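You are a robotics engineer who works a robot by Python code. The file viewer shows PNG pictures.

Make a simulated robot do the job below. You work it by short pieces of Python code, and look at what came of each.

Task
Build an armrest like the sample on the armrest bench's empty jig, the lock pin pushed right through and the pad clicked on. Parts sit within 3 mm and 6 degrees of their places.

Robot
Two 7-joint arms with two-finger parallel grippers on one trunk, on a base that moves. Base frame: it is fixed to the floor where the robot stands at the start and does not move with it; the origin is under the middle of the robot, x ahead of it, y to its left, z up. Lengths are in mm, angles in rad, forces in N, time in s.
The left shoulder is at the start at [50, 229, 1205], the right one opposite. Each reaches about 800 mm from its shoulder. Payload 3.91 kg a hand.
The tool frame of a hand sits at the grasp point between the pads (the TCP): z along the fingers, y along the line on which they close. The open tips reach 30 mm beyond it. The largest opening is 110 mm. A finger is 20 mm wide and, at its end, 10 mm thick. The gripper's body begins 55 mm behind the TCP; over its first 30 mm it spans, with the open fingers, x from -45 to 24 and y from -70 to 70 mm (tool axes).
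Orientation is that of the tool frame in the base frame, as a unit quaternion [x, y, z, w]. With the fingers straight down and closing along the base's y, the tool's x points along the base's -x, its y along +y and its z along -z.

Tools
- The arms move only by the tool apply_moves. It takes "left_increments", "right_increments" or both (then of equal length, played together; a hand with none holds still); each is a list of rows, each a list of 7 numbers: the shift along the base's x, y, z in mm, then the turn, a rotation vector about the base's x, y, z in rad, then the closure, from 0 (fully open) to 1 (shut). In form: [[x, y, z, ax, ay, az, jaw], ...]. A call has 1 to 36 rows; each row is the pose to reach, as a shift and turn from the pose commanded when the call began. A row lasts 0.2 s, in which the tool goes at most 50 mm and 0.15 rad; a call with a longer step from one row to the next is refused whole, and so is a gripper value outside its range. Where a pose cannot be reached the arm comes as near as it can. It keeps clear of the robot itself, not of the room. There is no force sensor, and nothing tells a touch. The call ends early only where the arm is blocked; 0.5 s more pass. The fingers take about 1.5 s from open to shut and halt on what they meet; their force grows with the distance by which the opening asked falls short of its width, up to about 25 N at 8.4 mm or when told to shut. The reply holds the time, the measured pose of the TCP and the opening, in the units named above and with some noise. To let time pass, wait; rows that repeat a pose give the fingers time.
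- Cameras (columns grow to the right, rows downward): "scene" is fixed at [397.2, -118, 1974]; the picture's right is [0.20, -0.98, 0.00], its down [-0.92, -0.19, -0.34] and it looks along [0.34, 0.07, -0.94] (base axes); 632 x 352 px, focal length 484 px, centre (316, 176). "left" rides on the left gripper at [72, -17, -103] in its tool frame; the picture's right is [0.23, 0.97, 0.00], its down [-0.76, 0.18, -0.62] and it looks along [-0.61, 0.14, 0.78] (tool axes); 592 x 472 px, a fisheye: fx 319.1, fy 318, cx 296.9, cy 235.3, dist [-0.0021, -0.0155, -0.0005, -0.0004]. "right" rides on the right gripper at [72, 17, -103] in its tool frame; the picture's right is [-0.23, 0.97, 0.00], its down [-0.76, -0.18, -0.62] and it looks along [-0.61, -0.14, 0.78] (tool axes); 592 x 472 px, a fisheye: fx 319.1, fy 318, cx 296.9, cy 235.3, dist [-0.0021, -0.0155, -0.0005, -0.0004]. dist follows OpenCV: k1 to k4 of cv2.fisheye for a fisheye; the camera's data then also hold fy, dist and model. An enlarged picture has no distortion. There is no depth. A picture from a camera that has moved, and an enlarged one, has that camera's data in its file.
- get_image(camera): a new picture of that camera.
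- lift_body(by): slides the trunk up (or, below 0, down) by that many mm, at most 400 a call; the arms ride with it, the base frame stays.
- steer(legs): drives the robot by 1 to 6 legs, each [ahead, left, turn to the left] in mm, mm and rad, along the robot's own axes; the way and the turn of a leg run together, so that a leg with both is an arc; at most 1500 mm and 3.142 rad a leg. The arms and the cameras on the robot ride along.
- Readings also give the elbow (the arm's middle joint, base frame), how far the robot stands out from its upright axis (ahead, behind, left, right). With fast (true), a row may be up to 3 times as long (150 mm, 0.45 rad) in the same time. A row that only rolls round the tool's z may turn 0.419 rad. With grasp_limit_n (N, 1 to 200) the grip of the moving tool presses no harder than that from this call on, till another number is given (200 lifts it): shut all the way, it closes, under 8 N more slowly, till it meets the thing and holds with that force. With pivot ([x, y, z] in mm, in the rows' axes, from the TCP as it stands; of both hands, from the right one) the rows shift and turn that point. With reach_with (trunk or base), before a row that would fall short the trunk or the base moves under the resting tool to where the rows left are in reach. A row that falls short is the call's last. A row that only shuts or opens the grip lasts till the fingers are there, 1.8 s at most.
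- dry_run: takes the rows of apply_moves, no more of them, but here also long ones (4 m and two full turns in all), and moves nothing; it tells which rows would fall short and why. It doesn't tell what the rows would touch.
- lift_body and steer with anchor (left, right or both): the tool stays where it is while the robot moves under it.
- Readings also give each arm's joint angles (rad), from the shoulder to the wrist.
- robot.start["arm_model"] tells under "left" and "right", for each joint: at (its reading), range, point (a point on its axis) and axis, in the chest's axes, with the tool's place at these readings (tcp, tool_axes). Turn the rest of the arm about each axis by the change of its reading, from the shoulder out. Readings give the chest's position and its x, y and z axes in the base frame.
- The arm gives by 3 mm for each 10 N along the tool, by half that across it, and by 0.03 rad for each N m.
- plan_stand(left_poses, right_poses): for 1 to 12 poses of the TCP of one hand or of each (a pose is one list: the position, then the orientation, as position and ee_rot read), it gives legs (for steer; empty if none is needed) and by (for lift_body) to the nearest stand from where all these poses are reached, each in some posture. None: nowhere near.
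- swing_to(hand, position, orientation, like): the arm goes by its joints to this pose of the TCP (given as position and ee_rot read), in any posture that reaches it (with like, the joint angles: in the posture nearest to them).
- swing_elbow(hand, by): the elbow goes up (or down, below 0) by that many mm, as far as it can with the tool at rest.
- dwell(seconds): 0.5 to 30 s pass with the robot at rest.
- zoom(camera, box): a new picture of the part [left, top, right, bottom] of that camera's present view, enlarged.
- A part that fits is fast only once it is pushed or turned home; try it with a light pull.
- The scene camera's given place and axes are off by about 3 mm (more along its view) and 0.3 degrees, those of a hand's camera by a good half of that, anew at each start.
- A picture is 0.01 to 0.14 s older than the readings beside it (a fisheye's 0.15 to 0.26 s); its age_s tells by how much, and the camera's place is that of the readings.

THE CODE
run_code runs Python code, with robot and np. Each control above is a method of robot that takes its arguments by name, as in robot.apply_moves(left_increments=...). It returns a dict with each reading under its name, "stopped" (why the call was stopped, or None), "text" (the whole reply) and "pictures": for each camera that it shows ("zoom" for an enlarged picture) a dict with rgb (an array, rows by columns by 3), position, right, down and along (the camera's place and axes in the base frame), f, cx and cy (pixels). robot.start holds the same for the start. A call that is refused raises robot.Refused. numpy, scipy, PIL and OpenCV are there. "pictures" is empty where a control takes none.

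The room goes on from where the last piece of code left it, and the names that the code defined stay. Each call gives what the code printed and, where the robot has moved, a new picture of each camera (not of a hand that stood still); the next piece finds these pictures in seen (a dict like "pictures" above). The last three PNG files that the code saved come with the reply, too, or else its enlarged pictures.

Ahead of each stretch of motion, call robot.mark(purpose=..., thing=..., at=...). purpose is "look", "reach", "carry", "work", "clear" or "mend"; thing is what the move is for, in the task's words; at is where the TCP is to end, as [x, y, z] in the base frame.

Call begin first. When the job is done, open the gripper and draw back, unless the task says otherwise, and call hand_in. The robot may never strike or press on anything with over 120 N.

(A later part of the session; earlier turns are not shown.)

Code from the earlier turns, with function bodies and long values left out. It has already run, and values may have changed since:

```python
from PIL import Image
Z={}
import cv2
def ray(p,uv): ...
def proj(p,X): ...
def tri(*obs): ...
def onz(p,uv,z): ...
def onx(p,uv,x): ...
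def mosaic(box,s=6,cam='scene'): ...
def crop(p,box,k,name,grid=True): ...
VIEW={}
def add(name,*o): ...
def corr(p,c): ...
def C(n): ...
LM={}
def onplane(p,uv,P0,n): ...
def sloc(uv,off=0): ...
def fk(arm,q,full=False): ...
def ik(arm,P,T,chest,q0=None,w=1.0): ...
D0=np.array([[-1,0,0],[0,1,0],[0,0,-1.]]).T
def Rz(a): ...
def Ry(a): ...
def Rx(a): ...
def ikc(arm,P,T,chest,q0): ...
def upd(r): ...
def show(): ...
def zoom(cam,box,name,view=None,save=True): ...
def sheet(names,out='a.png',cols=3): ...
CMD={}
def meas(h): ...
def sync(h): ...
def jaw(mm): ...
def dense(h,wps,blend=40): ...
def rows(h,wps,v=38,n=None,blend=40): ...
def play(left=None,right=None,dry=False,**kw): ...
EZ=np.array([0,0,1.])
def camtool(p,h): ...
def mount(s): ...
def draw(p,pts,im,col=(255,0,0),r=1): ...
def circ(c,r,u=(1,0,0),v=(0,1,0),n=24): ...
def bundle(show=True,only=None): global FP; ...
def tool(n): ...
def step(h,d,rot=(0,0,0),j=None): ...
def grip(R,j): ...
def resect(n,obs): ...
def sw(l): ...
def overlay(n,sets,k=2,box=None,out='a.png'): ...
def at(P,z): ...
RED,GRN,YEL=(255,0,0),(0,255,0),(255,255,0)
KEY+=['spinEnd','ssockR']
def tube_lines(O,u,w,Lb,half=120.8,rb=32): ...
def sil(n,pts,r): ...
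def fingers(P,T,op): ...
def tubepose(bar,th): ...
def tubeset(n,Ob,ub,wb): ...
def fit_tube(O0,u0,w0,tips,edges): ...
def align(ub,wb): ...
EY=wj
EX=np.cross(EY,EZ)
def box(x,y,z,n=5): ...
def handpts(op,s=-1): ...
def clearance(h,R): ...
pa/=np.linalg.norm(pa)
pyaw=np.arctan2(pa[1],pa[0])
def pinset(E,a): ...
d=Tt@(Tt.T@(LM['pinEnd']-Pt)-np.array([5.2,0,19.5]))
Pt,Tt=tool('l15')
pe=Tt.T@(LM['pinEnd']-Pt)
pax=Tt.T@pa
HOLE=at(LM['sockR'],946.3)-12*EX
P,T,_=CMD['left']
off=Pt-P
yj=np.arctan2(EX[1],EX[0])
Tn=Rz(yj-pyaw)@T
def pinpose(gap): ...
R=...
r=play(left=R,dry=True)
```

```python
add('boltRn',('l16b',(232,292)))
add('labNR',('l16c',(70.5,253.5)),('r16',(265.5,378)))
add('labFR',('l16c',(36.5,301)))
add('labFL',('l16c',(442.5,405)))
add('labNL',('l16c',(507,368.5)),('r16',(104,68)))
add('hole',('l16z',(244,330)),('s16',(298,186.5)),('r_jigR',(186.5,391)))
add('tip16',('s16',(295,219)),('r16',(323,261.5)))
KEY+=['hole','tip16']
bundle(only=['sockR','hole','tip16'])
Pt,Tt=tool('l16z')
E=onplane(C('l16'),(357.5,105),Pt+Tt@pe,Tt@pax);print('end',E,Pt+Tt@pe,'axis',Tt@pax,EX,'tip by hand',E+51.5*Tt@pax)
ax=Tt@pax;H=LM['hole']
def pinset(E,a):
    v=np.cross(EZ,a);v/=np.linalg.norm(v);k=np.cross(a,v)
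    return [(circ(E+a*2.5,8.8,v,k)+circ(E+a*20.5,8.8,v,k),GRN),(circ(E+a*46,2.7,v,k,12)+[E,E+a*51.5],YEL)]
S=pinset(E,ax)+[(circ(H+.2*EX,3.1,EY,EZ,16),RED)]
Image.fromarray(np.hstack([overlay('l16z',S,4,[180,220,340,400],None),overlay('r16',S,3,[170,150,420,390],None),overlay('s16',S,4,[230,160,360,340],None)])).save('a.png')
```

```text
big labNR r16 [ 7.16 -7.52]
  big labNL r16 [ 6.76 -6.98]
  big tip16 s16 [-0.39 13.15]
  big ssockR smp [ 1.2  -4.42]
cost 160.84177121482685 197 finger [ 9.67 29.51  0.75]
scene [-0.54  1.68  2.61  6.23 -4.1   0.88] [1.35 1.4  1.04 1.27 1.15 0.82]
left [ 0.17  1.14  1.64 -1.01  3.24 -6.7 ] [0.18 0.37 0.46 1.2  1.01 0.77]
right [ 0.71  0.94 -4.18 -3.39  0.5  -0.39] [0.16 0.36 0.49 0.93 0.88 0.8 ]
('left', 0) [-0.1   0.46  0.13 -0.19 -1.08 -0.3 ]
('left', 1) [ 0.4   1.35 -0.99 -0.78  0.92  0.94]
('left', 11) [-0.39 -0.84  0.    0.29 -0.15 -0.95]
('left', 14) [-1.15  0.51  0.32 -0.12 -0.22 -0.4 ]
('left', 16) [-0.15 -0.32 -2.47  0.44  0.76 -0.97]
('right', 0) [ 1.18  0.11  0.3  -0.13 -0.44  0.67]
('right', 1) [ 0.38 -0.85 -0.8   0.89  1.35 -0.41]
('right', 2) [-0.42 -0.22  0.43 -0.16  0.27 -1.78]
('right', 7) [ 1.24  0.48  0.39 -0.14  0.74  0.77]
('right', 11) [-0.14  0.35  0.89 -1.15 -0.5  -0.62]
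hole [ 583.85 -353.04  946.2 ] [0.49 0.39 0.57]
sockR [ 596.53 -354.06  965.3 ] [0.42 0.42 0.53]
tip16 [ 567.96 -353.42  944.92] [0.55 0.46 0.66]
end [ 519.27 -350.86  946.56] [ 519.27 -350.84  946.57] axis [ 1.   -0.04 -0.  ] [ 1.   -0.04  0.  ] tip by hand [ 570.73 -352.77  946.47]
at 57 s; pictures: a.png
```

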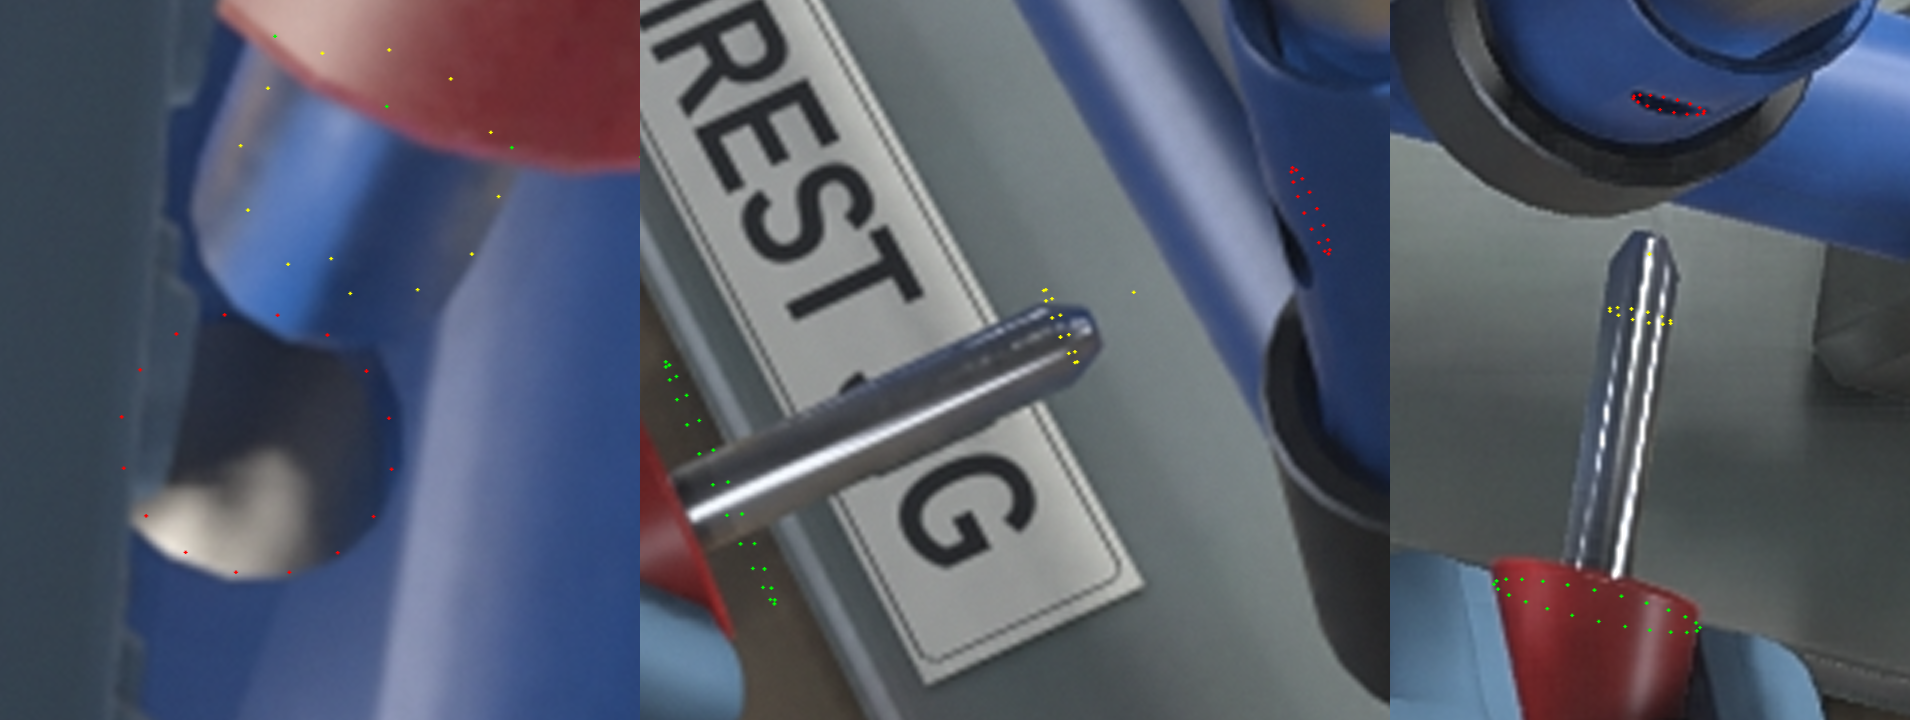

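```python
VIEW['r16']=('right',16)
add('labFR',('r16',(339,346.5)));add('labFL',('r16',(169,39)))
bundle(only=['sockR','hole','tip16'])
Pt,Tt=tool('l16z')
E=onplane(C('l16'),(357.5,105),Pt+Tt@pe,Tt@pax);ax=Tt@pax;H=LM['hole']
print('end',E,'axis',np.round(ax,4).tolist(),np.round(EX,4).tolist(),'tip by hand',E+51.5*ax)
def pinset(E,a):
    v=np.cross(EZ,a);v/=np.linalg.norm(v);k=np.cross(a,v)
    return [(circ(E+a*2.5,8.8,v,k)+circ(E+a*20.8,8.8,v,k),GRN),(circ(E+a*47.5,3,v,k,12)+[E,E+a*51.5],YEL)]
S=pinset(E,ax)+[(circ(H+.2*EX,3.3,EY,EZ,16),RED)]
Image.fromarray(np.hstack([overlay('l16z',S,4,[180,220,340,400],None),overlay('r16',S,3,[170,150,420,390],None),overlay('s16',S,4,[230,160,360,340],None)])).save('a.png')
```

```text
big hole s16 [1.63 0.07]
  big tip16 s16 [-0.37  5.54]
  big ssockR smp [ 1.19 -4.44]
cost 101.12413546308665 201 finger [ 9.68 29.63  0.77]
scene [-0.6   1.94  2.64  6.35 -4.04  1.13] [1.35 1.4  1.03 1.27 1.14 0.81]
left [ 0.19  1.09  1.67 -0.94  3.1  -6.44] [0.18 0.36 0.45 1.19 1.   0.76]
right [ 0.7   0.84 -4.17 -3.66  0.54 -0.28] [0.15 0.35 0.49 0.87 0.84 0.79]
('left', 0) [-0.09  0.46  0.16 -0.23 -1.   -0.41]
('left', 1) [ 0.41  1.31 -0.97 -0.87  0.9   0.88]
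('left', 11) [-0.25 -0.77 -0.1   0.35  0.   -0.79]
('left', 14) [-1.18  0.47  0.27 -0.13 -0.24 -0.38]
('left', 16) [-0.12 -0.38 -2.66  0.51  0.55 -0.53]
('right', 0) [ 1.17 -0.03  0.31 -0.03 -0.49  0.71]
('right', 1) [ 0.36 -1.   -0.84  0.94  1.22 -0.29]
('right', 2) [-0.53 -0.2   0.42 -0.16  0.15 -1.63]
('right', 7) [ 1.2   0.56  0.36 -0.07  0.69  0.88]
('right', 11) [-0.56  0.63  0.69 -1.3  -0.52 -0.73]
('right', 16) [ 1.01 -0.74 -0.03  0.13  0.49 -0.13]
hole [ 583.7  -353.09  946.09] [0.48 0.38 0.55]
sockR [ 596.26 -354.03  965.2 ] [0.4  0.41 0.5 ]
tip16 [ 570.24 -352.91  945.74] [0.54 0.45 0.66]
end [ 519.06 -350.88  946.49] axis [0.9993, -0.0375, -0.0018] [0.9991, -0.0421, 0.0] tip by hand [ 570.53 -352.81  946.39]
at 57 s; pictures: a.png
```

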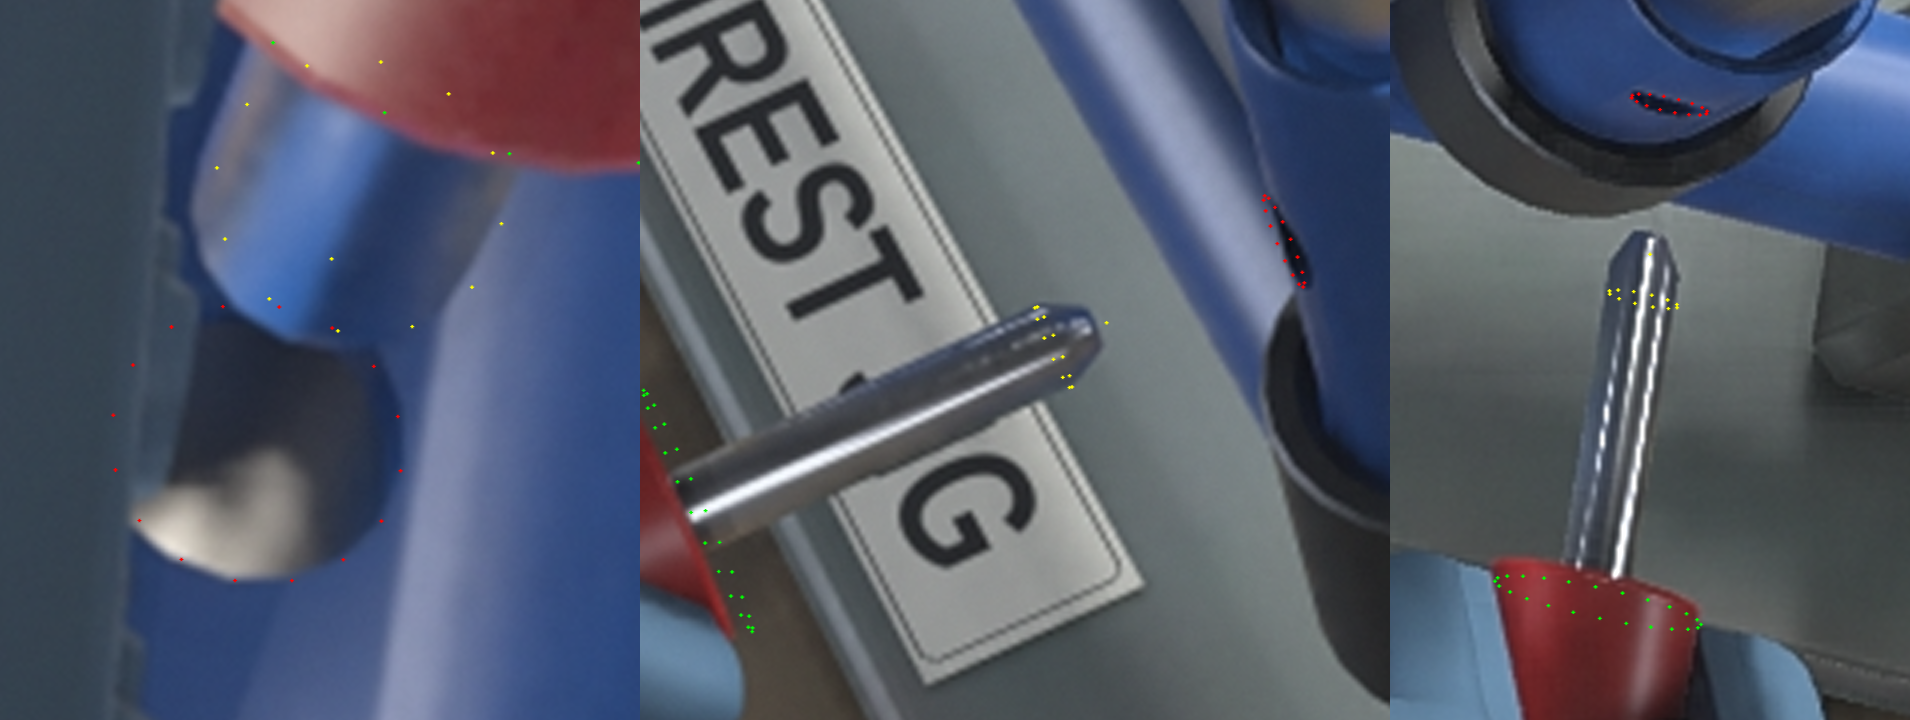

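```python
robot.mark(purpose='work',thing='lock pin',at=[559,-352,967])
R=rows('left',[step('left',EX*22+[0,0.2,-0.1])],n=6)
play(left=R)
zoom('left',[245,165,335,255],'l17',17);zoom('right',[255,125,335,205],'r17',17);zoom('scene',[410,255,490,315],'s17')
```

```text
left at [ 537.3 -351.1  966.2] err [0.65 0.77 2.16] mrad [0.37 0.79 0.31] open 16.3 q [ 1.61 -0.09 -1.86  1.68 -2.16  1.4  -1.29] chest [107.8, -249.1, 1203.0]
at 59 s; pictures: scene, left, l17.png, r17.png, s17.png
```

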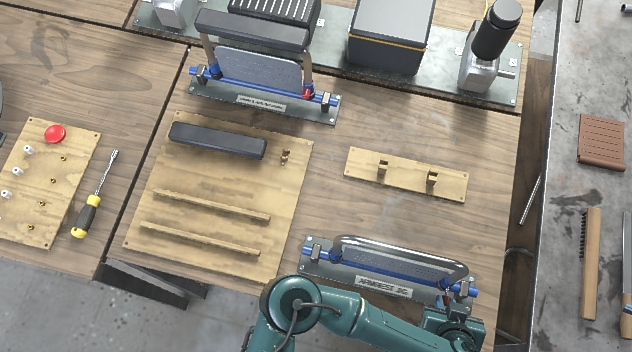

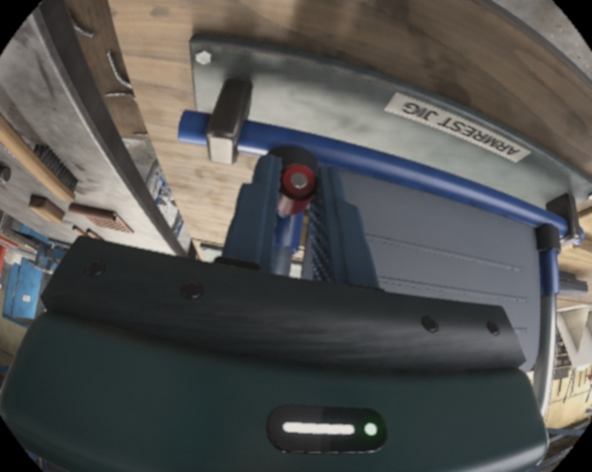

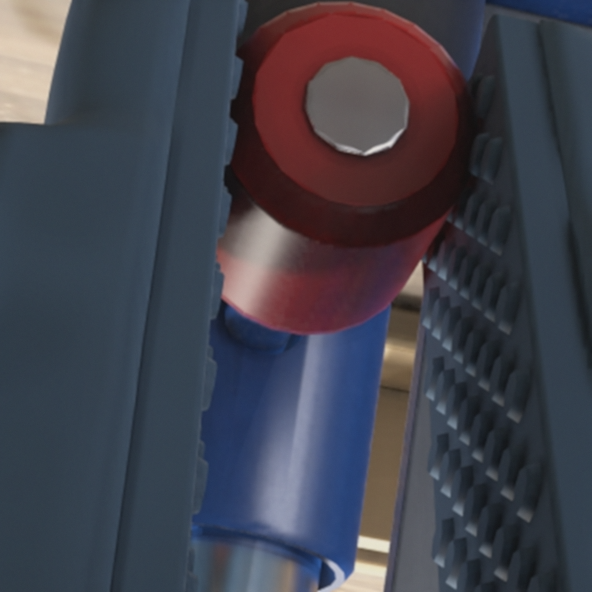

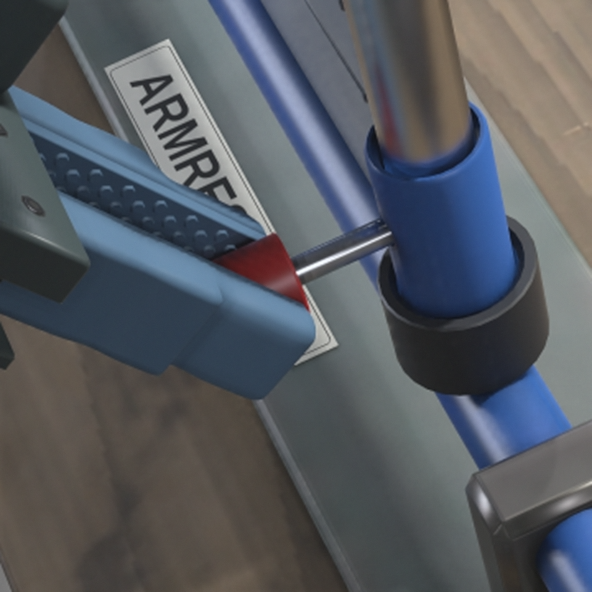

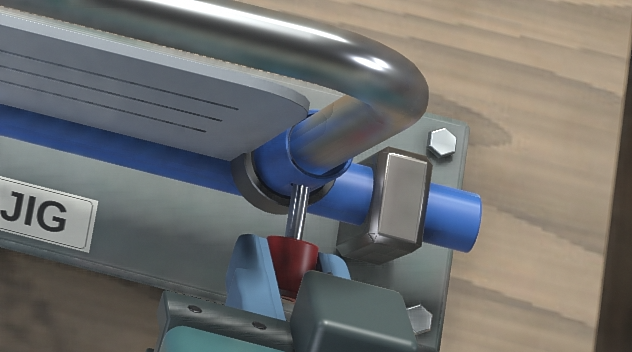

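```python
R=rows('left',[step('left',EX*26)],n=7)
play(left=R)
zoom('left',[245,165,335,255],'l18',18);zoom('right',[270,125,350,205],'r18',18);zoom('scene',[410,255,490,315],'s18')
```

```text
left at [ 558.3 -352.3  964.3] err [-4.33  0.66  0.26] mrad [-0.89  3.31 -2.16] open 16.3 q [ 1.61 -0.09 -1.86  1.61 -2.15  1.35 -1.36] chest [104.8, -249.2, 1202.7]
at 60 s; pictures: scene, left, l18.png, r18.png, s18.png
```

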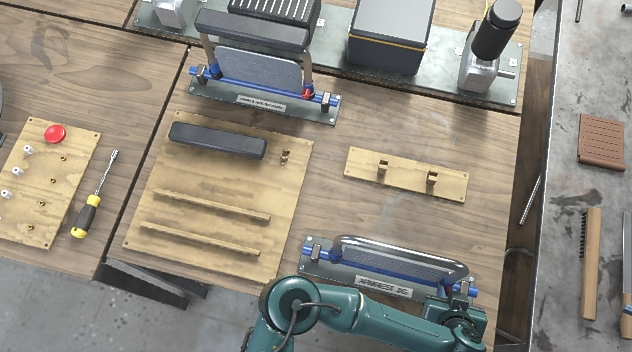

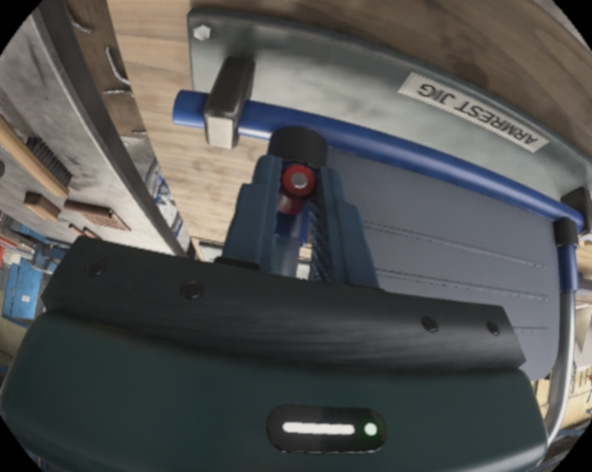

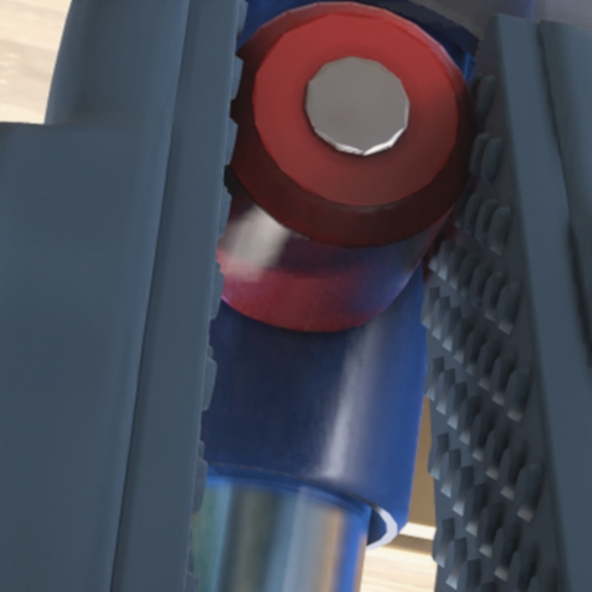

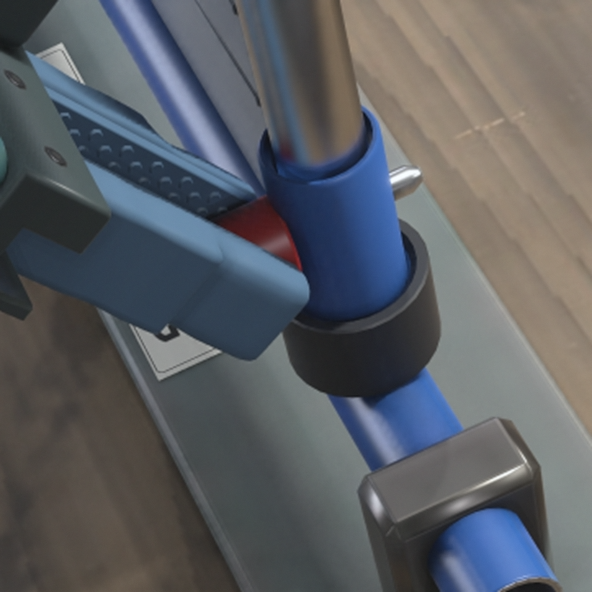

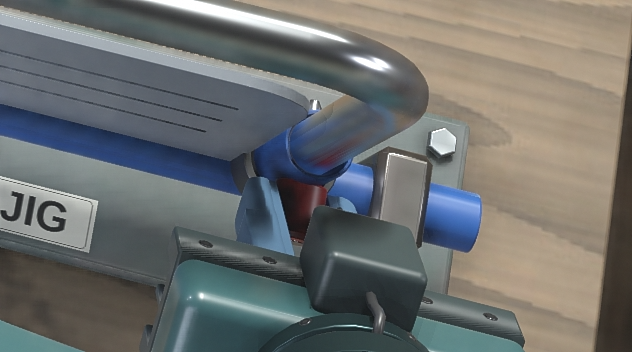

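```python
R=rows('left',[step('left',-EX*6.3)],n=3)
play(left=R)
zoom('right',[270,125,350,205],'r19',19);zoom('scene',[410,255,490,315],'s19')
```

```text
left at [ 557.  -352.8  964.8] err [ 0.66 -0.1   0.76] mrad [-1.58 -1.08 -0.27] open 16.3 q [ 1.61 -0.09 -1.87  1.62 -2.16  1.36 -1.34] chest [106.6, -249.2, 1203.0]
at 61 s; pictures: scene, r19.png, s19.png
```

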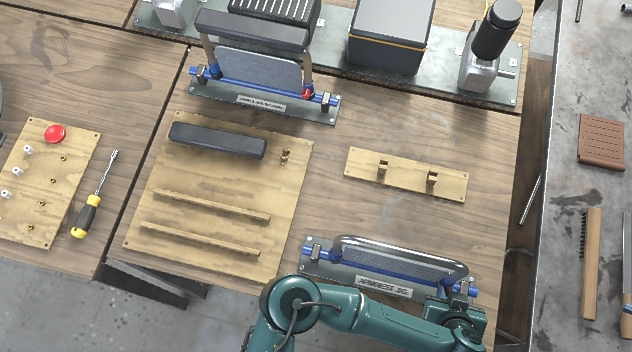

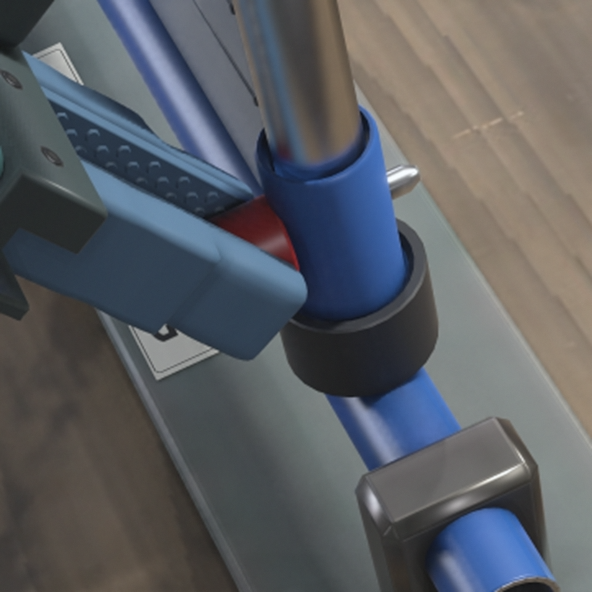

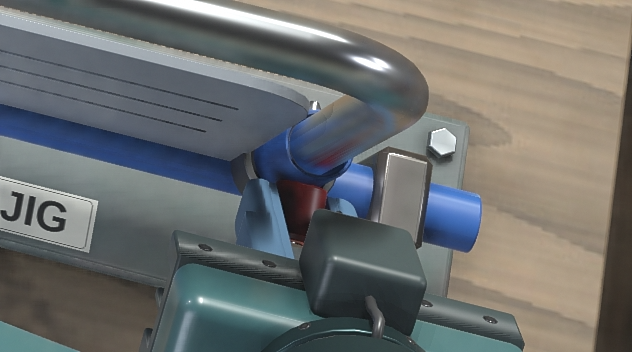

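```python
R=rows('left',[step('left',-EX*2.5)],n=2)
play(left=R)
zoom('right',[270,125,350,205],'r20',20);zoom('scene',[410,255,490,315],'s20');zoom('left',[245,165,335,255],'l20',20)
```

```text
left at [ 555.6 -352.3  963.9] err [ 1.76  0.29 -0.14] mrad [-0.99 -1.1  -2.18] open 16.3 q [ 1.61 -0.09 -1.87  1.63 -2.16  1.36 -1.33] chest [106.4, -249.1, 1203.1]
at 62 s; pictures: scene, r20.png, s20.png, l20.png
```

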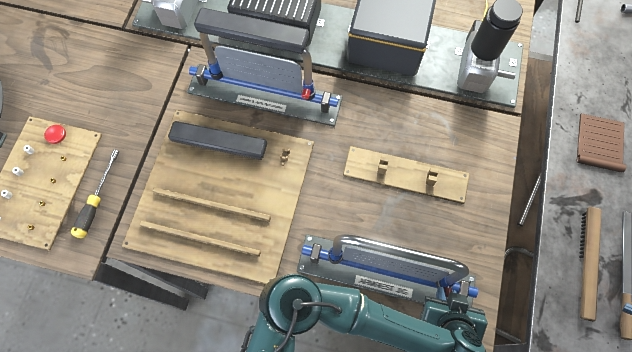

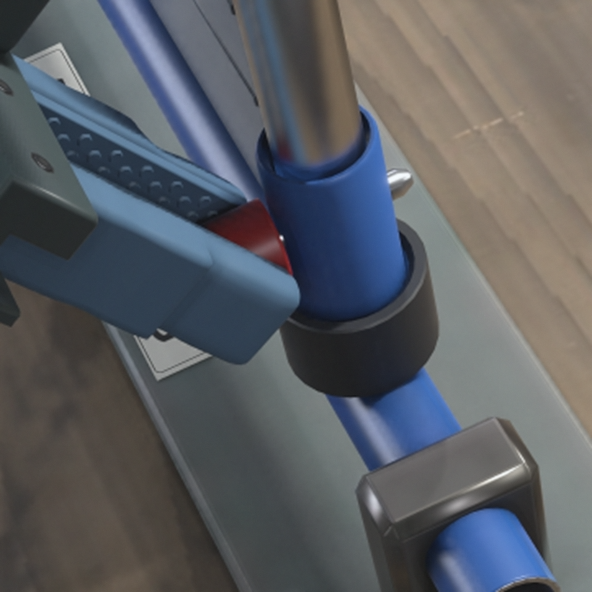

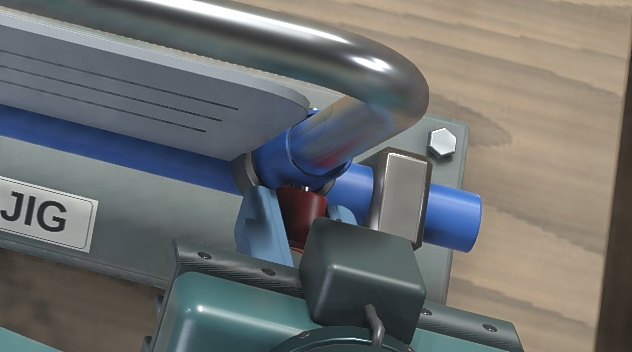

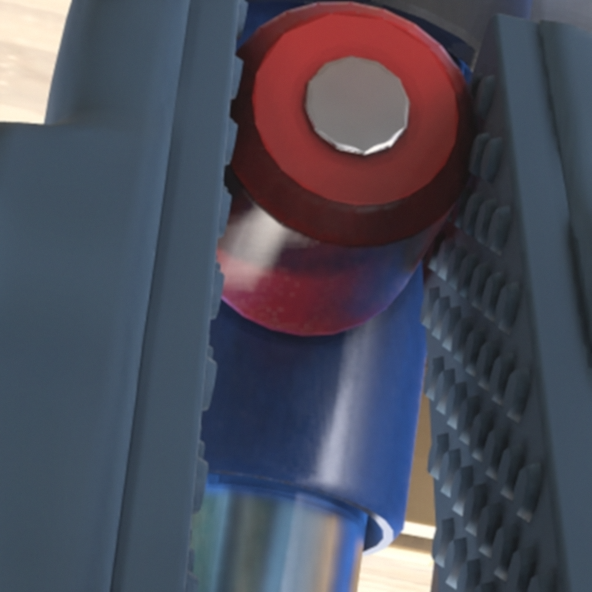

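```python
def shift(a,b,box):
    l,t,r,bb=box;A=cv2.cvtColor(Z[a]['rgb'],cv2.COLOR_RGB2GRAY).astype(np.float32);B=cv2.cvtColor(Z[b]['rgb'],cv2.COLOR_RGB2GRAY).astype(np.float32)
    m=cv2.matchTemplate(B,A[t:bb,l:r],cv2.TM_CCOEFF_NORMED);y,x=np.unravel_index(m.argmax(),m.shape)
    q=lambda u,v,w:(u-w)/(2*(u-2*v+w))
    return np.array([x+q(*m[y,x-1:x+2])-l,y+q(*m[y-1:y+2,x])-t]),round(float(m.max()),2)
for a,b in(('s17','s18'),('s17','s19'),('s17','s20')): print(a,b,'finger',shift(a,b,[225,232,262,280]),'body',shift(a,b,[165,292,225,325]))
for a,b in(('s18','s19'),('s19','s20')): print(a,b,'finger',shift(a,b,[238,175,275,215]),'body',shift(a,b,[172,228,240,262]))
for a,b in(('r18','r19'),('r19','r20')): print(a,b,'finger',shift(a,b,[190,290,280,365]),'tip',shift(a,b,[400,160,430,198]),'clamp',shift(a,b,[350,410,550,540]))
Image.fromarray(np.vstack([np.hstack([overlay(n,[],5,[255,85,345,235],None) for n in('s16','s18','s19','s20')])])).save('a.png')
Image.fromarray(np.hstack([overlay(n,[],2.5,[200,120,440,320],None) for n in('r18','r19','r20')])).save('b.png')
```

```text
s17 s18 finger (array([ 12.8 , -36.52]), 0.79) body (array([ 29.99, -10.88]), 0.79)
s17 s19 finger (array([ 12.72, -34.45]), 0.8) body (array([29.2 , -6.75]), 0.78)
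s17 s20 finger (array([ 11.01, -29.94]), 0.78) body (array([  9.77, -53.75]), 0.82)
s18 s19 finger (array([-0.02,  1.67]), 0.97) body (array([-0.32,  3.98]), 0.9)
s19 s20 finger (array([-0.54,  6.77]), 0.87) body (array([-0.74,  7.96]), 0.94)
r18 r19 finger (array([-2.47, -0.13]), 1.0) tip (array([-2.68, -0.91]), 1.0) clamp (array([-2.38, -0.39]), 0.99)
r19 r20 finger (array([-7.42,  4.03]), 0.99) tip (array([-7.06,  3.96]), 0.97) clamp (array([0.46, 0.35]), 0.99)
at 62 s; pictures: a.png, b.png
```

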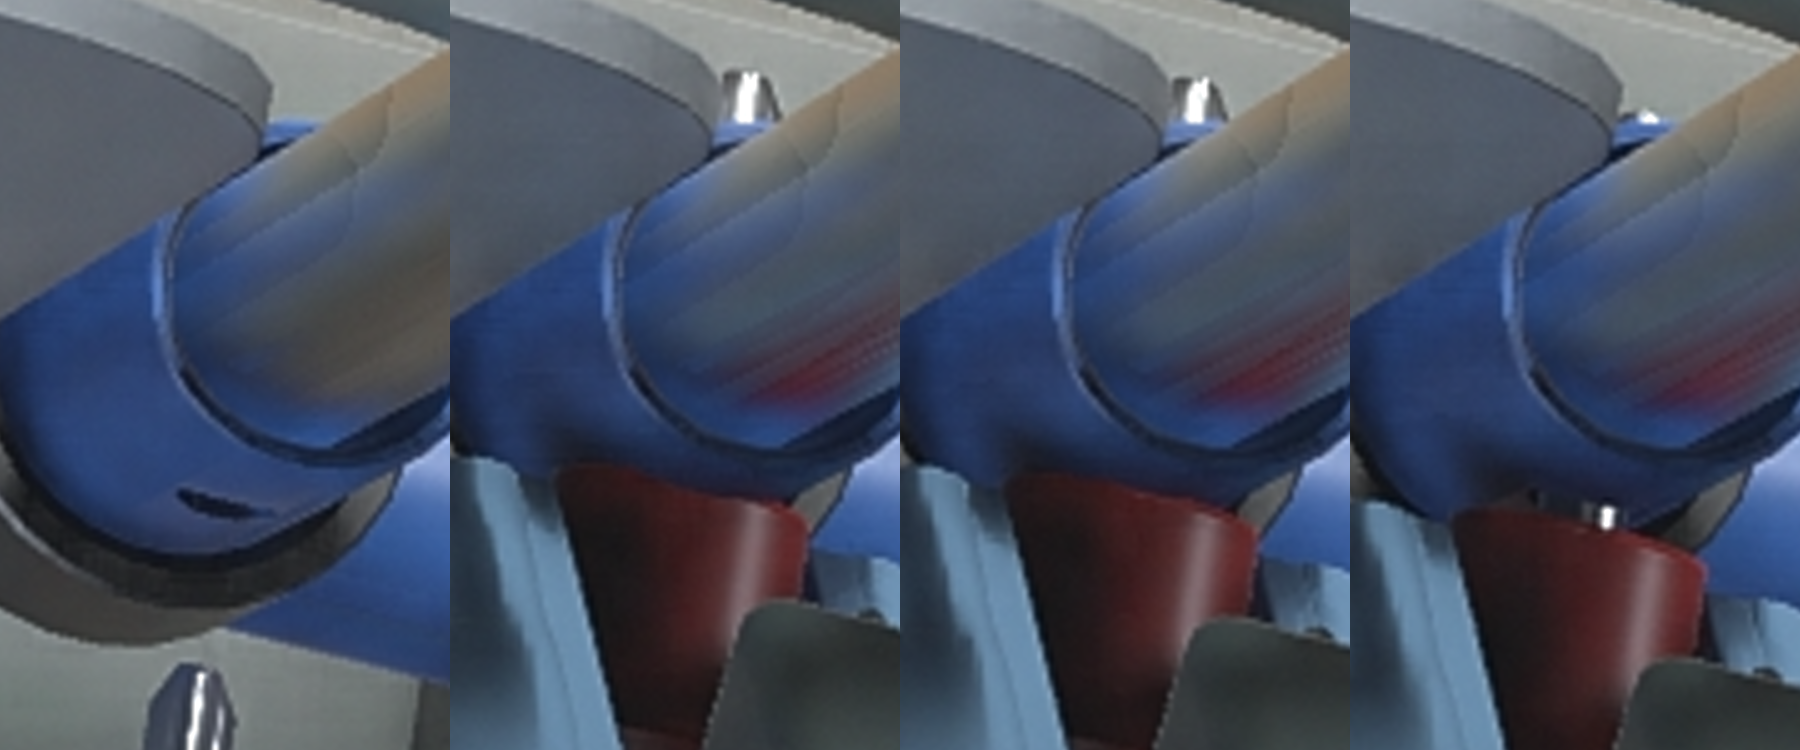

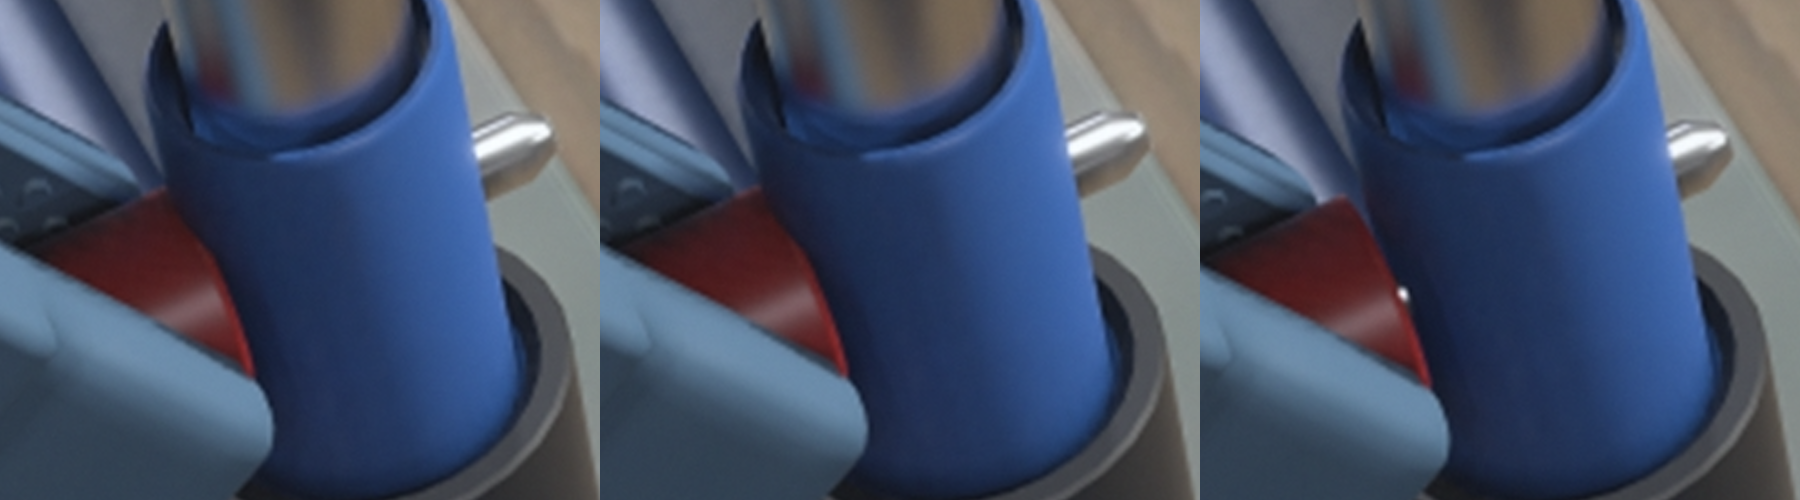

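```python
R=rows('left',[step('left',EX*12.5)],n=4);R=np.vstack([R,R[-1:]])
play(left=R)
zoom('right',[270,125,350,205],'r21',21,save=False);zoom('scene',[410,255,490,315],'s21',save=False);zoom('left',[245,165,335,255],'l21',21)
Image.fromarray(np.vstack([np.hstack([overlay(n,[],5,[255,85,345,235],None) for n in('s18','s21')])])).save('a.png')
Image.fromarray(np.hstack([overlay(n,[],2.5,[200,120,440,320],None) for n in('r18','r21')])).save('b.png')
```

```text
left at [ 557.4 -351.9  964.6] err [-8.93  1.22  0.56] mrad [-1.45 11.56 -6.58] open 16.3 q [ 1.61 -0.09 -1.86  1.6  -2.14  1.35 -1.37] chest [103.7, -249.5, 1203.5]
at 63 s; pictures: scene, left, l21.png, a.png, b.png
```

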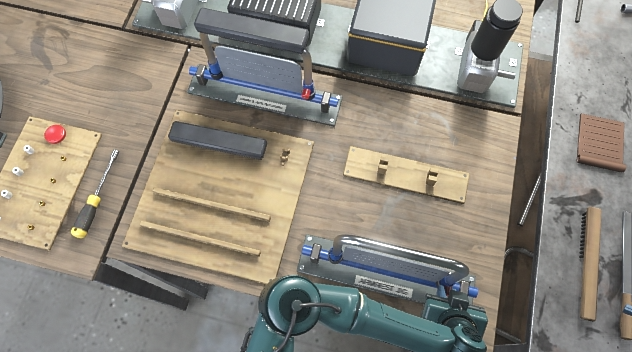

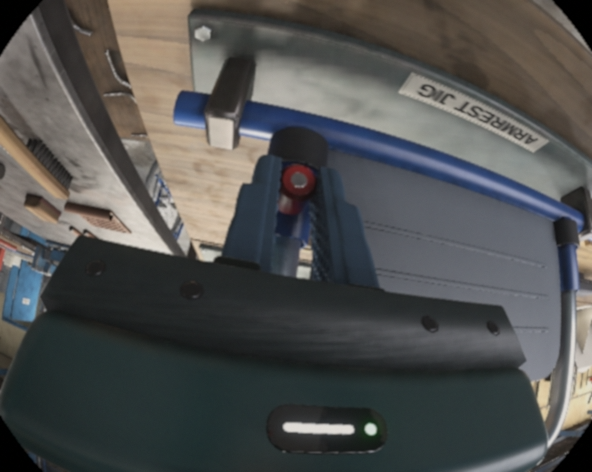

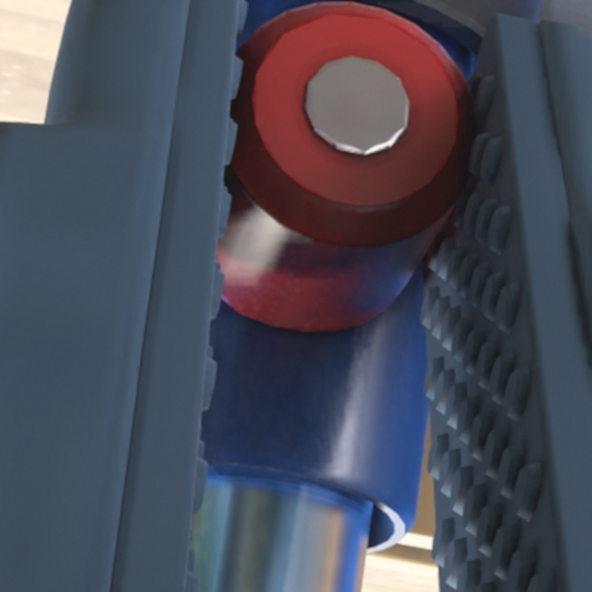

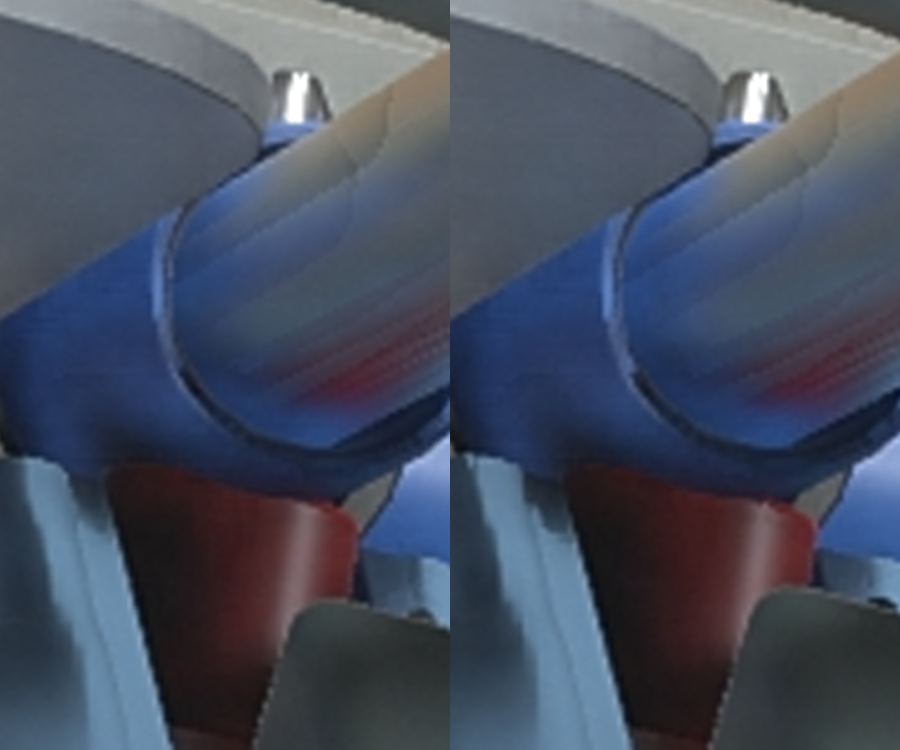

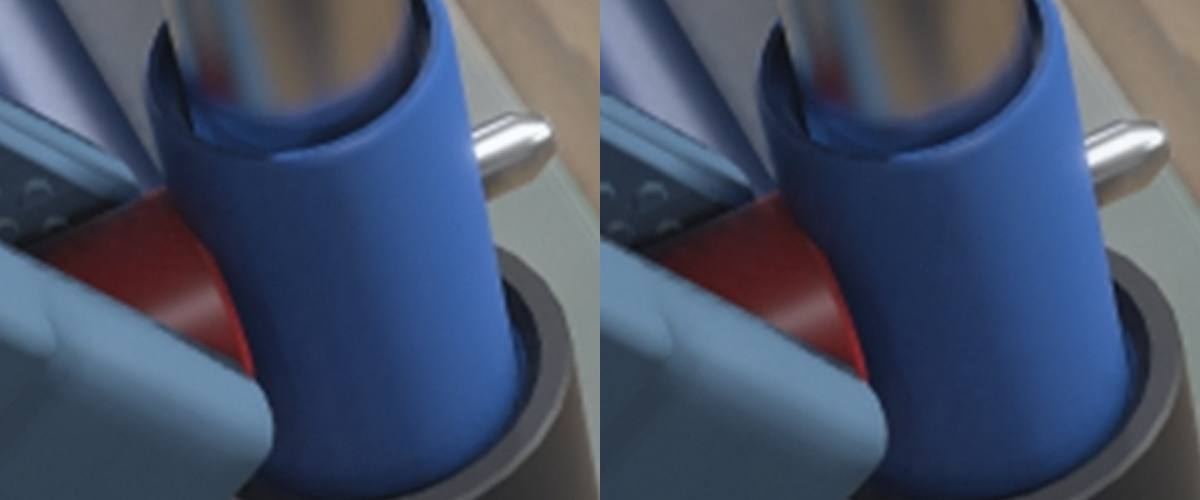

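```python
tr=C('tr');zp=LM['padNR'][2]
cs=np.array([onz(tr,u_,zp) for u_ in [(415,111),(1062,240),(1034,343),(386,211)]]);print(cs)
PADC=cs.mean(0);dv=cs[0]+cs[3]-cs[1]-cs[2];padyaw=-np.arctan2(dv[0],dv[1]);print(PADC,padyaw,np.linalg.norm(dv)/2)
TPAD=Rz(padyaw+np.pi/2)@D0
BS=np.array([148,120,0.])
P,T,_=CMD['left'];P1=P-8.5*EX
R0=np.array([np.r_[-EX*5,0,0,0,1],np.r_[-EX*8.5,0,0,0,1],np.r_[-EX*8.5,0,0,0,1],np.r_[-EX*8.5,0,0,0,jaw(34)]])
sav=list(CMD['left']);CMD['left']=[P1,T,jaw(34)]
R=rows('left',[(P1-50*EX+[0,0,40],None,jaw(36)),([505,-70,1010],None,jaw(60)),(at(PADC,985)-BS,TPAD,jaw(76))],v=42,blend=[35,90])
print(len(R));clearance('left',R);CMD['left']=sav
r=play(left=np.vstack([R0,R+np.r_[-EX*8.5,0,0,0,0]]),dry=True)
```

```text
[[853.5  339.03 902.  ]
 [851.22 110.36 902.  ]
 [812.72 110.43 902.  ]
 [815.39 337.18 902.  ]]
[833.21 224.25 902.  ] -0.010879130944568369 227.7245294787133
28
[(14, 14, 935), (20, 22, 942), (32, 35, 953), (48, 53, 967), (56, 63, 974), (69, 65, 975), (80, 67, 976), (81, 69, 976), (65, 71, 977), (66, 71, 978), (59, 66, 977), (49, 62, 975), (41, 62, 972), (31, 63, 969), (35, 62, 966), (37, 59, 964), (37, 61, 962), (47, 74, 960), (47, 67, 958), (36, 62, 957), (43, 71, 956), (63, 90, 955), (82, 109, 955), (96, 122, 954), (109, 135, 954), (119, 144, 954), (126, 151, 954), (128, 153, 955)]
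every row is in reach
at 63 s; pictures: scene
```

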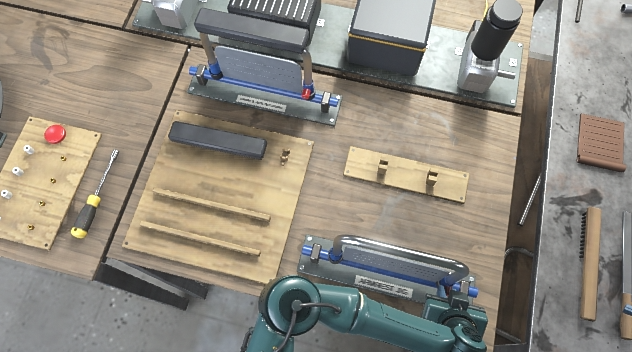

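```python
robot.mark(purpose='clear',thing='lock pin',at=[508,-351,1004])
play(left=R0)
robot.mark(purpose='reach',thing='pad',at=[833,224,897])
play(left=R)
zoom('right',[270,125,350,205],'r22',22);zoom('scene',[410,255,490,315],'s22')
```

```text
left at [ 558.2 -352.9  965. ] err [ 0.37 -0.14  0.96] mrad [ 2.24 -1.16  0.91] open 34.2 q [ 1.61 -0.09 -1.87  1.61 -2.16  1.36 -1.35] chest [106.4, -248.8, 1202.7]
left at [685.  104.5 987.5] err [-0.21  0.25  2.5 ] mrad [ 1.39 -4.25 -0.44] open 76.4 q [ 1.63  0.73 -1.79  1.06 -1.44  1.43 -1.27] chest [107.0, -249.5, 1204.6]
at 70 s; pictures: scene, left, r22.png, s22.png
```

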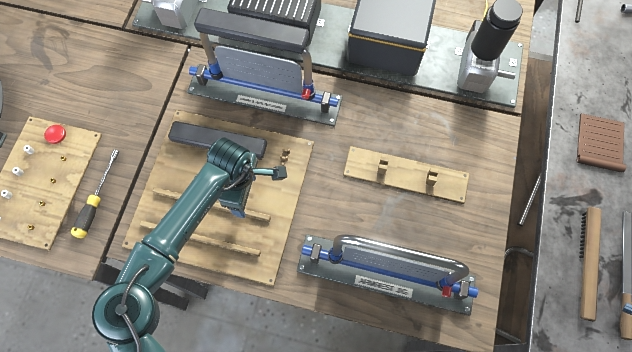

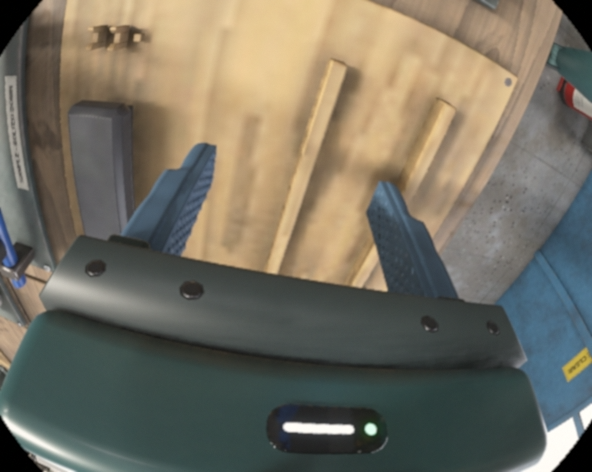

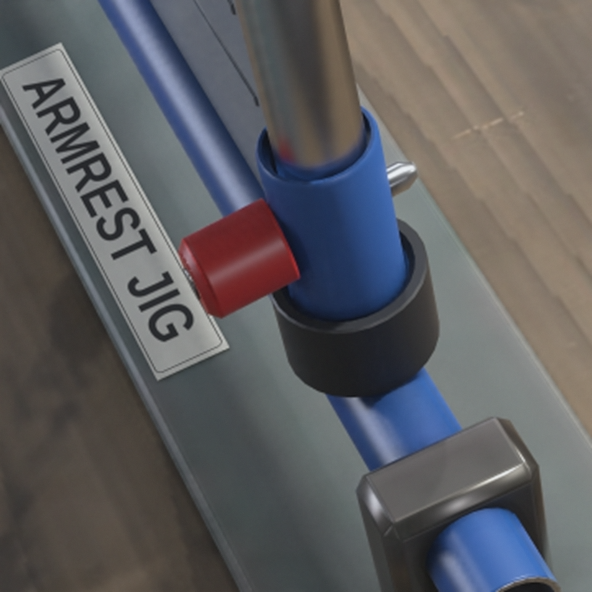

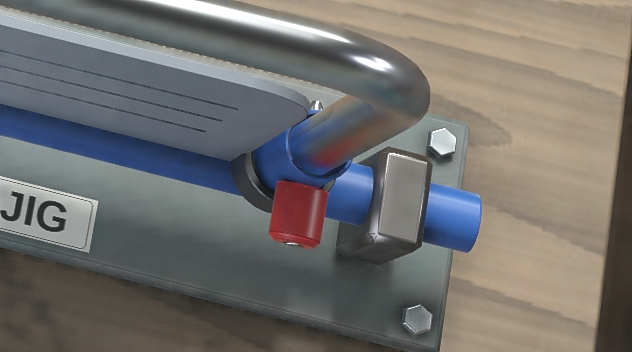

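```python
resect('r22',[('r22','labFR',(230,348)),('r22','labNR',(157,380)),('r22','labFL',(61,42.5))])
e,_=tri((C('r22'),(187,276)),(C('s22'),(292,244)));t_,_=tri((C('r22'),(415,174)),(C('s22'),(317,101)))
a=(t_-e)/np.linalg.norm(t_-e);print(e,t_,'deg yaw',np.degrees(a@EY),'pitch',np.degrees(a[2]),'end from socket',np.array([(e-LM['sockR'])@EX,(e-LM['sockR'])@EY,e[2]]))
es=LM['spinEnd'];print('sample',np.array([(es-LM['ssockR'])@EX,(es-LM['ssockR'])@EY,es[2]]))
zoom('scene',[320,215,420,271],'s22L');zoom('scene',[385,235,485,291],'s22R');zoom('right',[215,0,345,130],'r22T',22)
```

```text
resect [-0.64  0.01  0.32 -0.45 -0.69 -0.05] 1.046590473641409
[ 563.34 -352.68  946.08] [ 614.85 -355.71  946.43] deg yaw -0.9622827678222114 pitch 0.3879910886116925 end from socket [-32.95  -0.04 946.08]
sample [-34.09   0.88 946.41]
at 70 s; pictures: s22L.png, s22R.png, r22T.png
```

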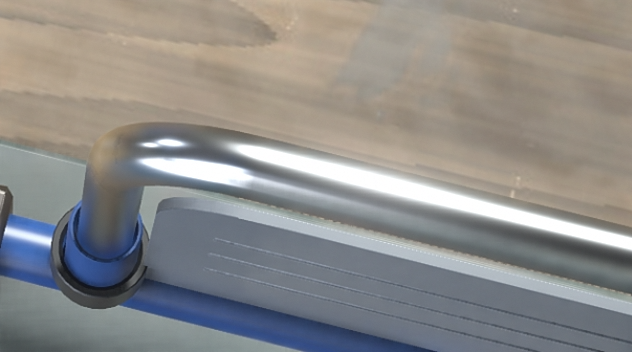

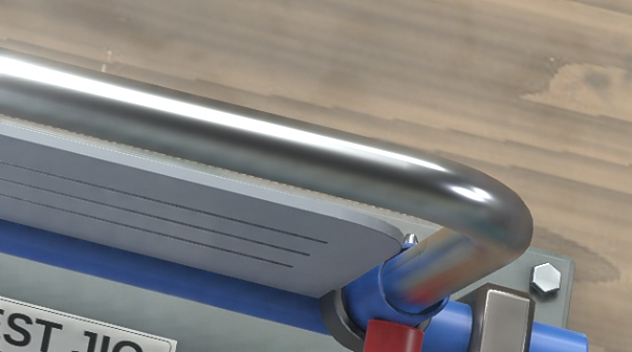

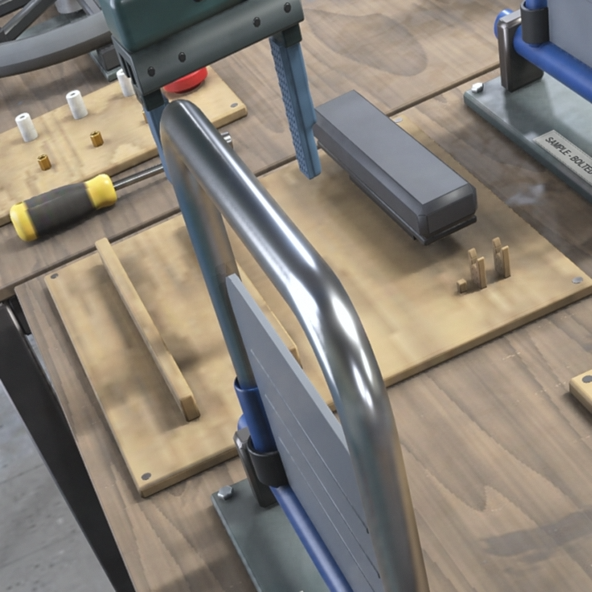

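```python
JC=(LM['sockL']+LM['sockR'])/2;wj=LM['sockL']-LM['sockR'];wj[2]=0;EY=wj/np.linalg.norm(wj);EX=np.cross(EY,EZ)
def loc(X): return np.array([(X-JC)@EX,(X-JC)@EY,X[2]])
def sil2(n,pts,r): return sil(n,pts,r)
def tubeset(n,Ob,ub,wb,col=RED): return [(sil(n,tube_lines(Ob,ub,wb,130,half=120.2,rb=38),9.0),col)]
B0=at(JC,1098)
a=overlay('s22L',tubeset('s22L',B0,-EZ,EY),1.5,None,None);b=overlay('s22R',tubeset('s22R',B0,-EZ,EY),1.5,None,None)
Image.fromarray(np.hstack([a,b])).save('a.png')
overlay('r22T',tubeset('r22T',B0,-EZ,EY),2.2,[100,70,480,592],'b.png');
```

```text
at 70 s; pictures: a.png, b.png
```

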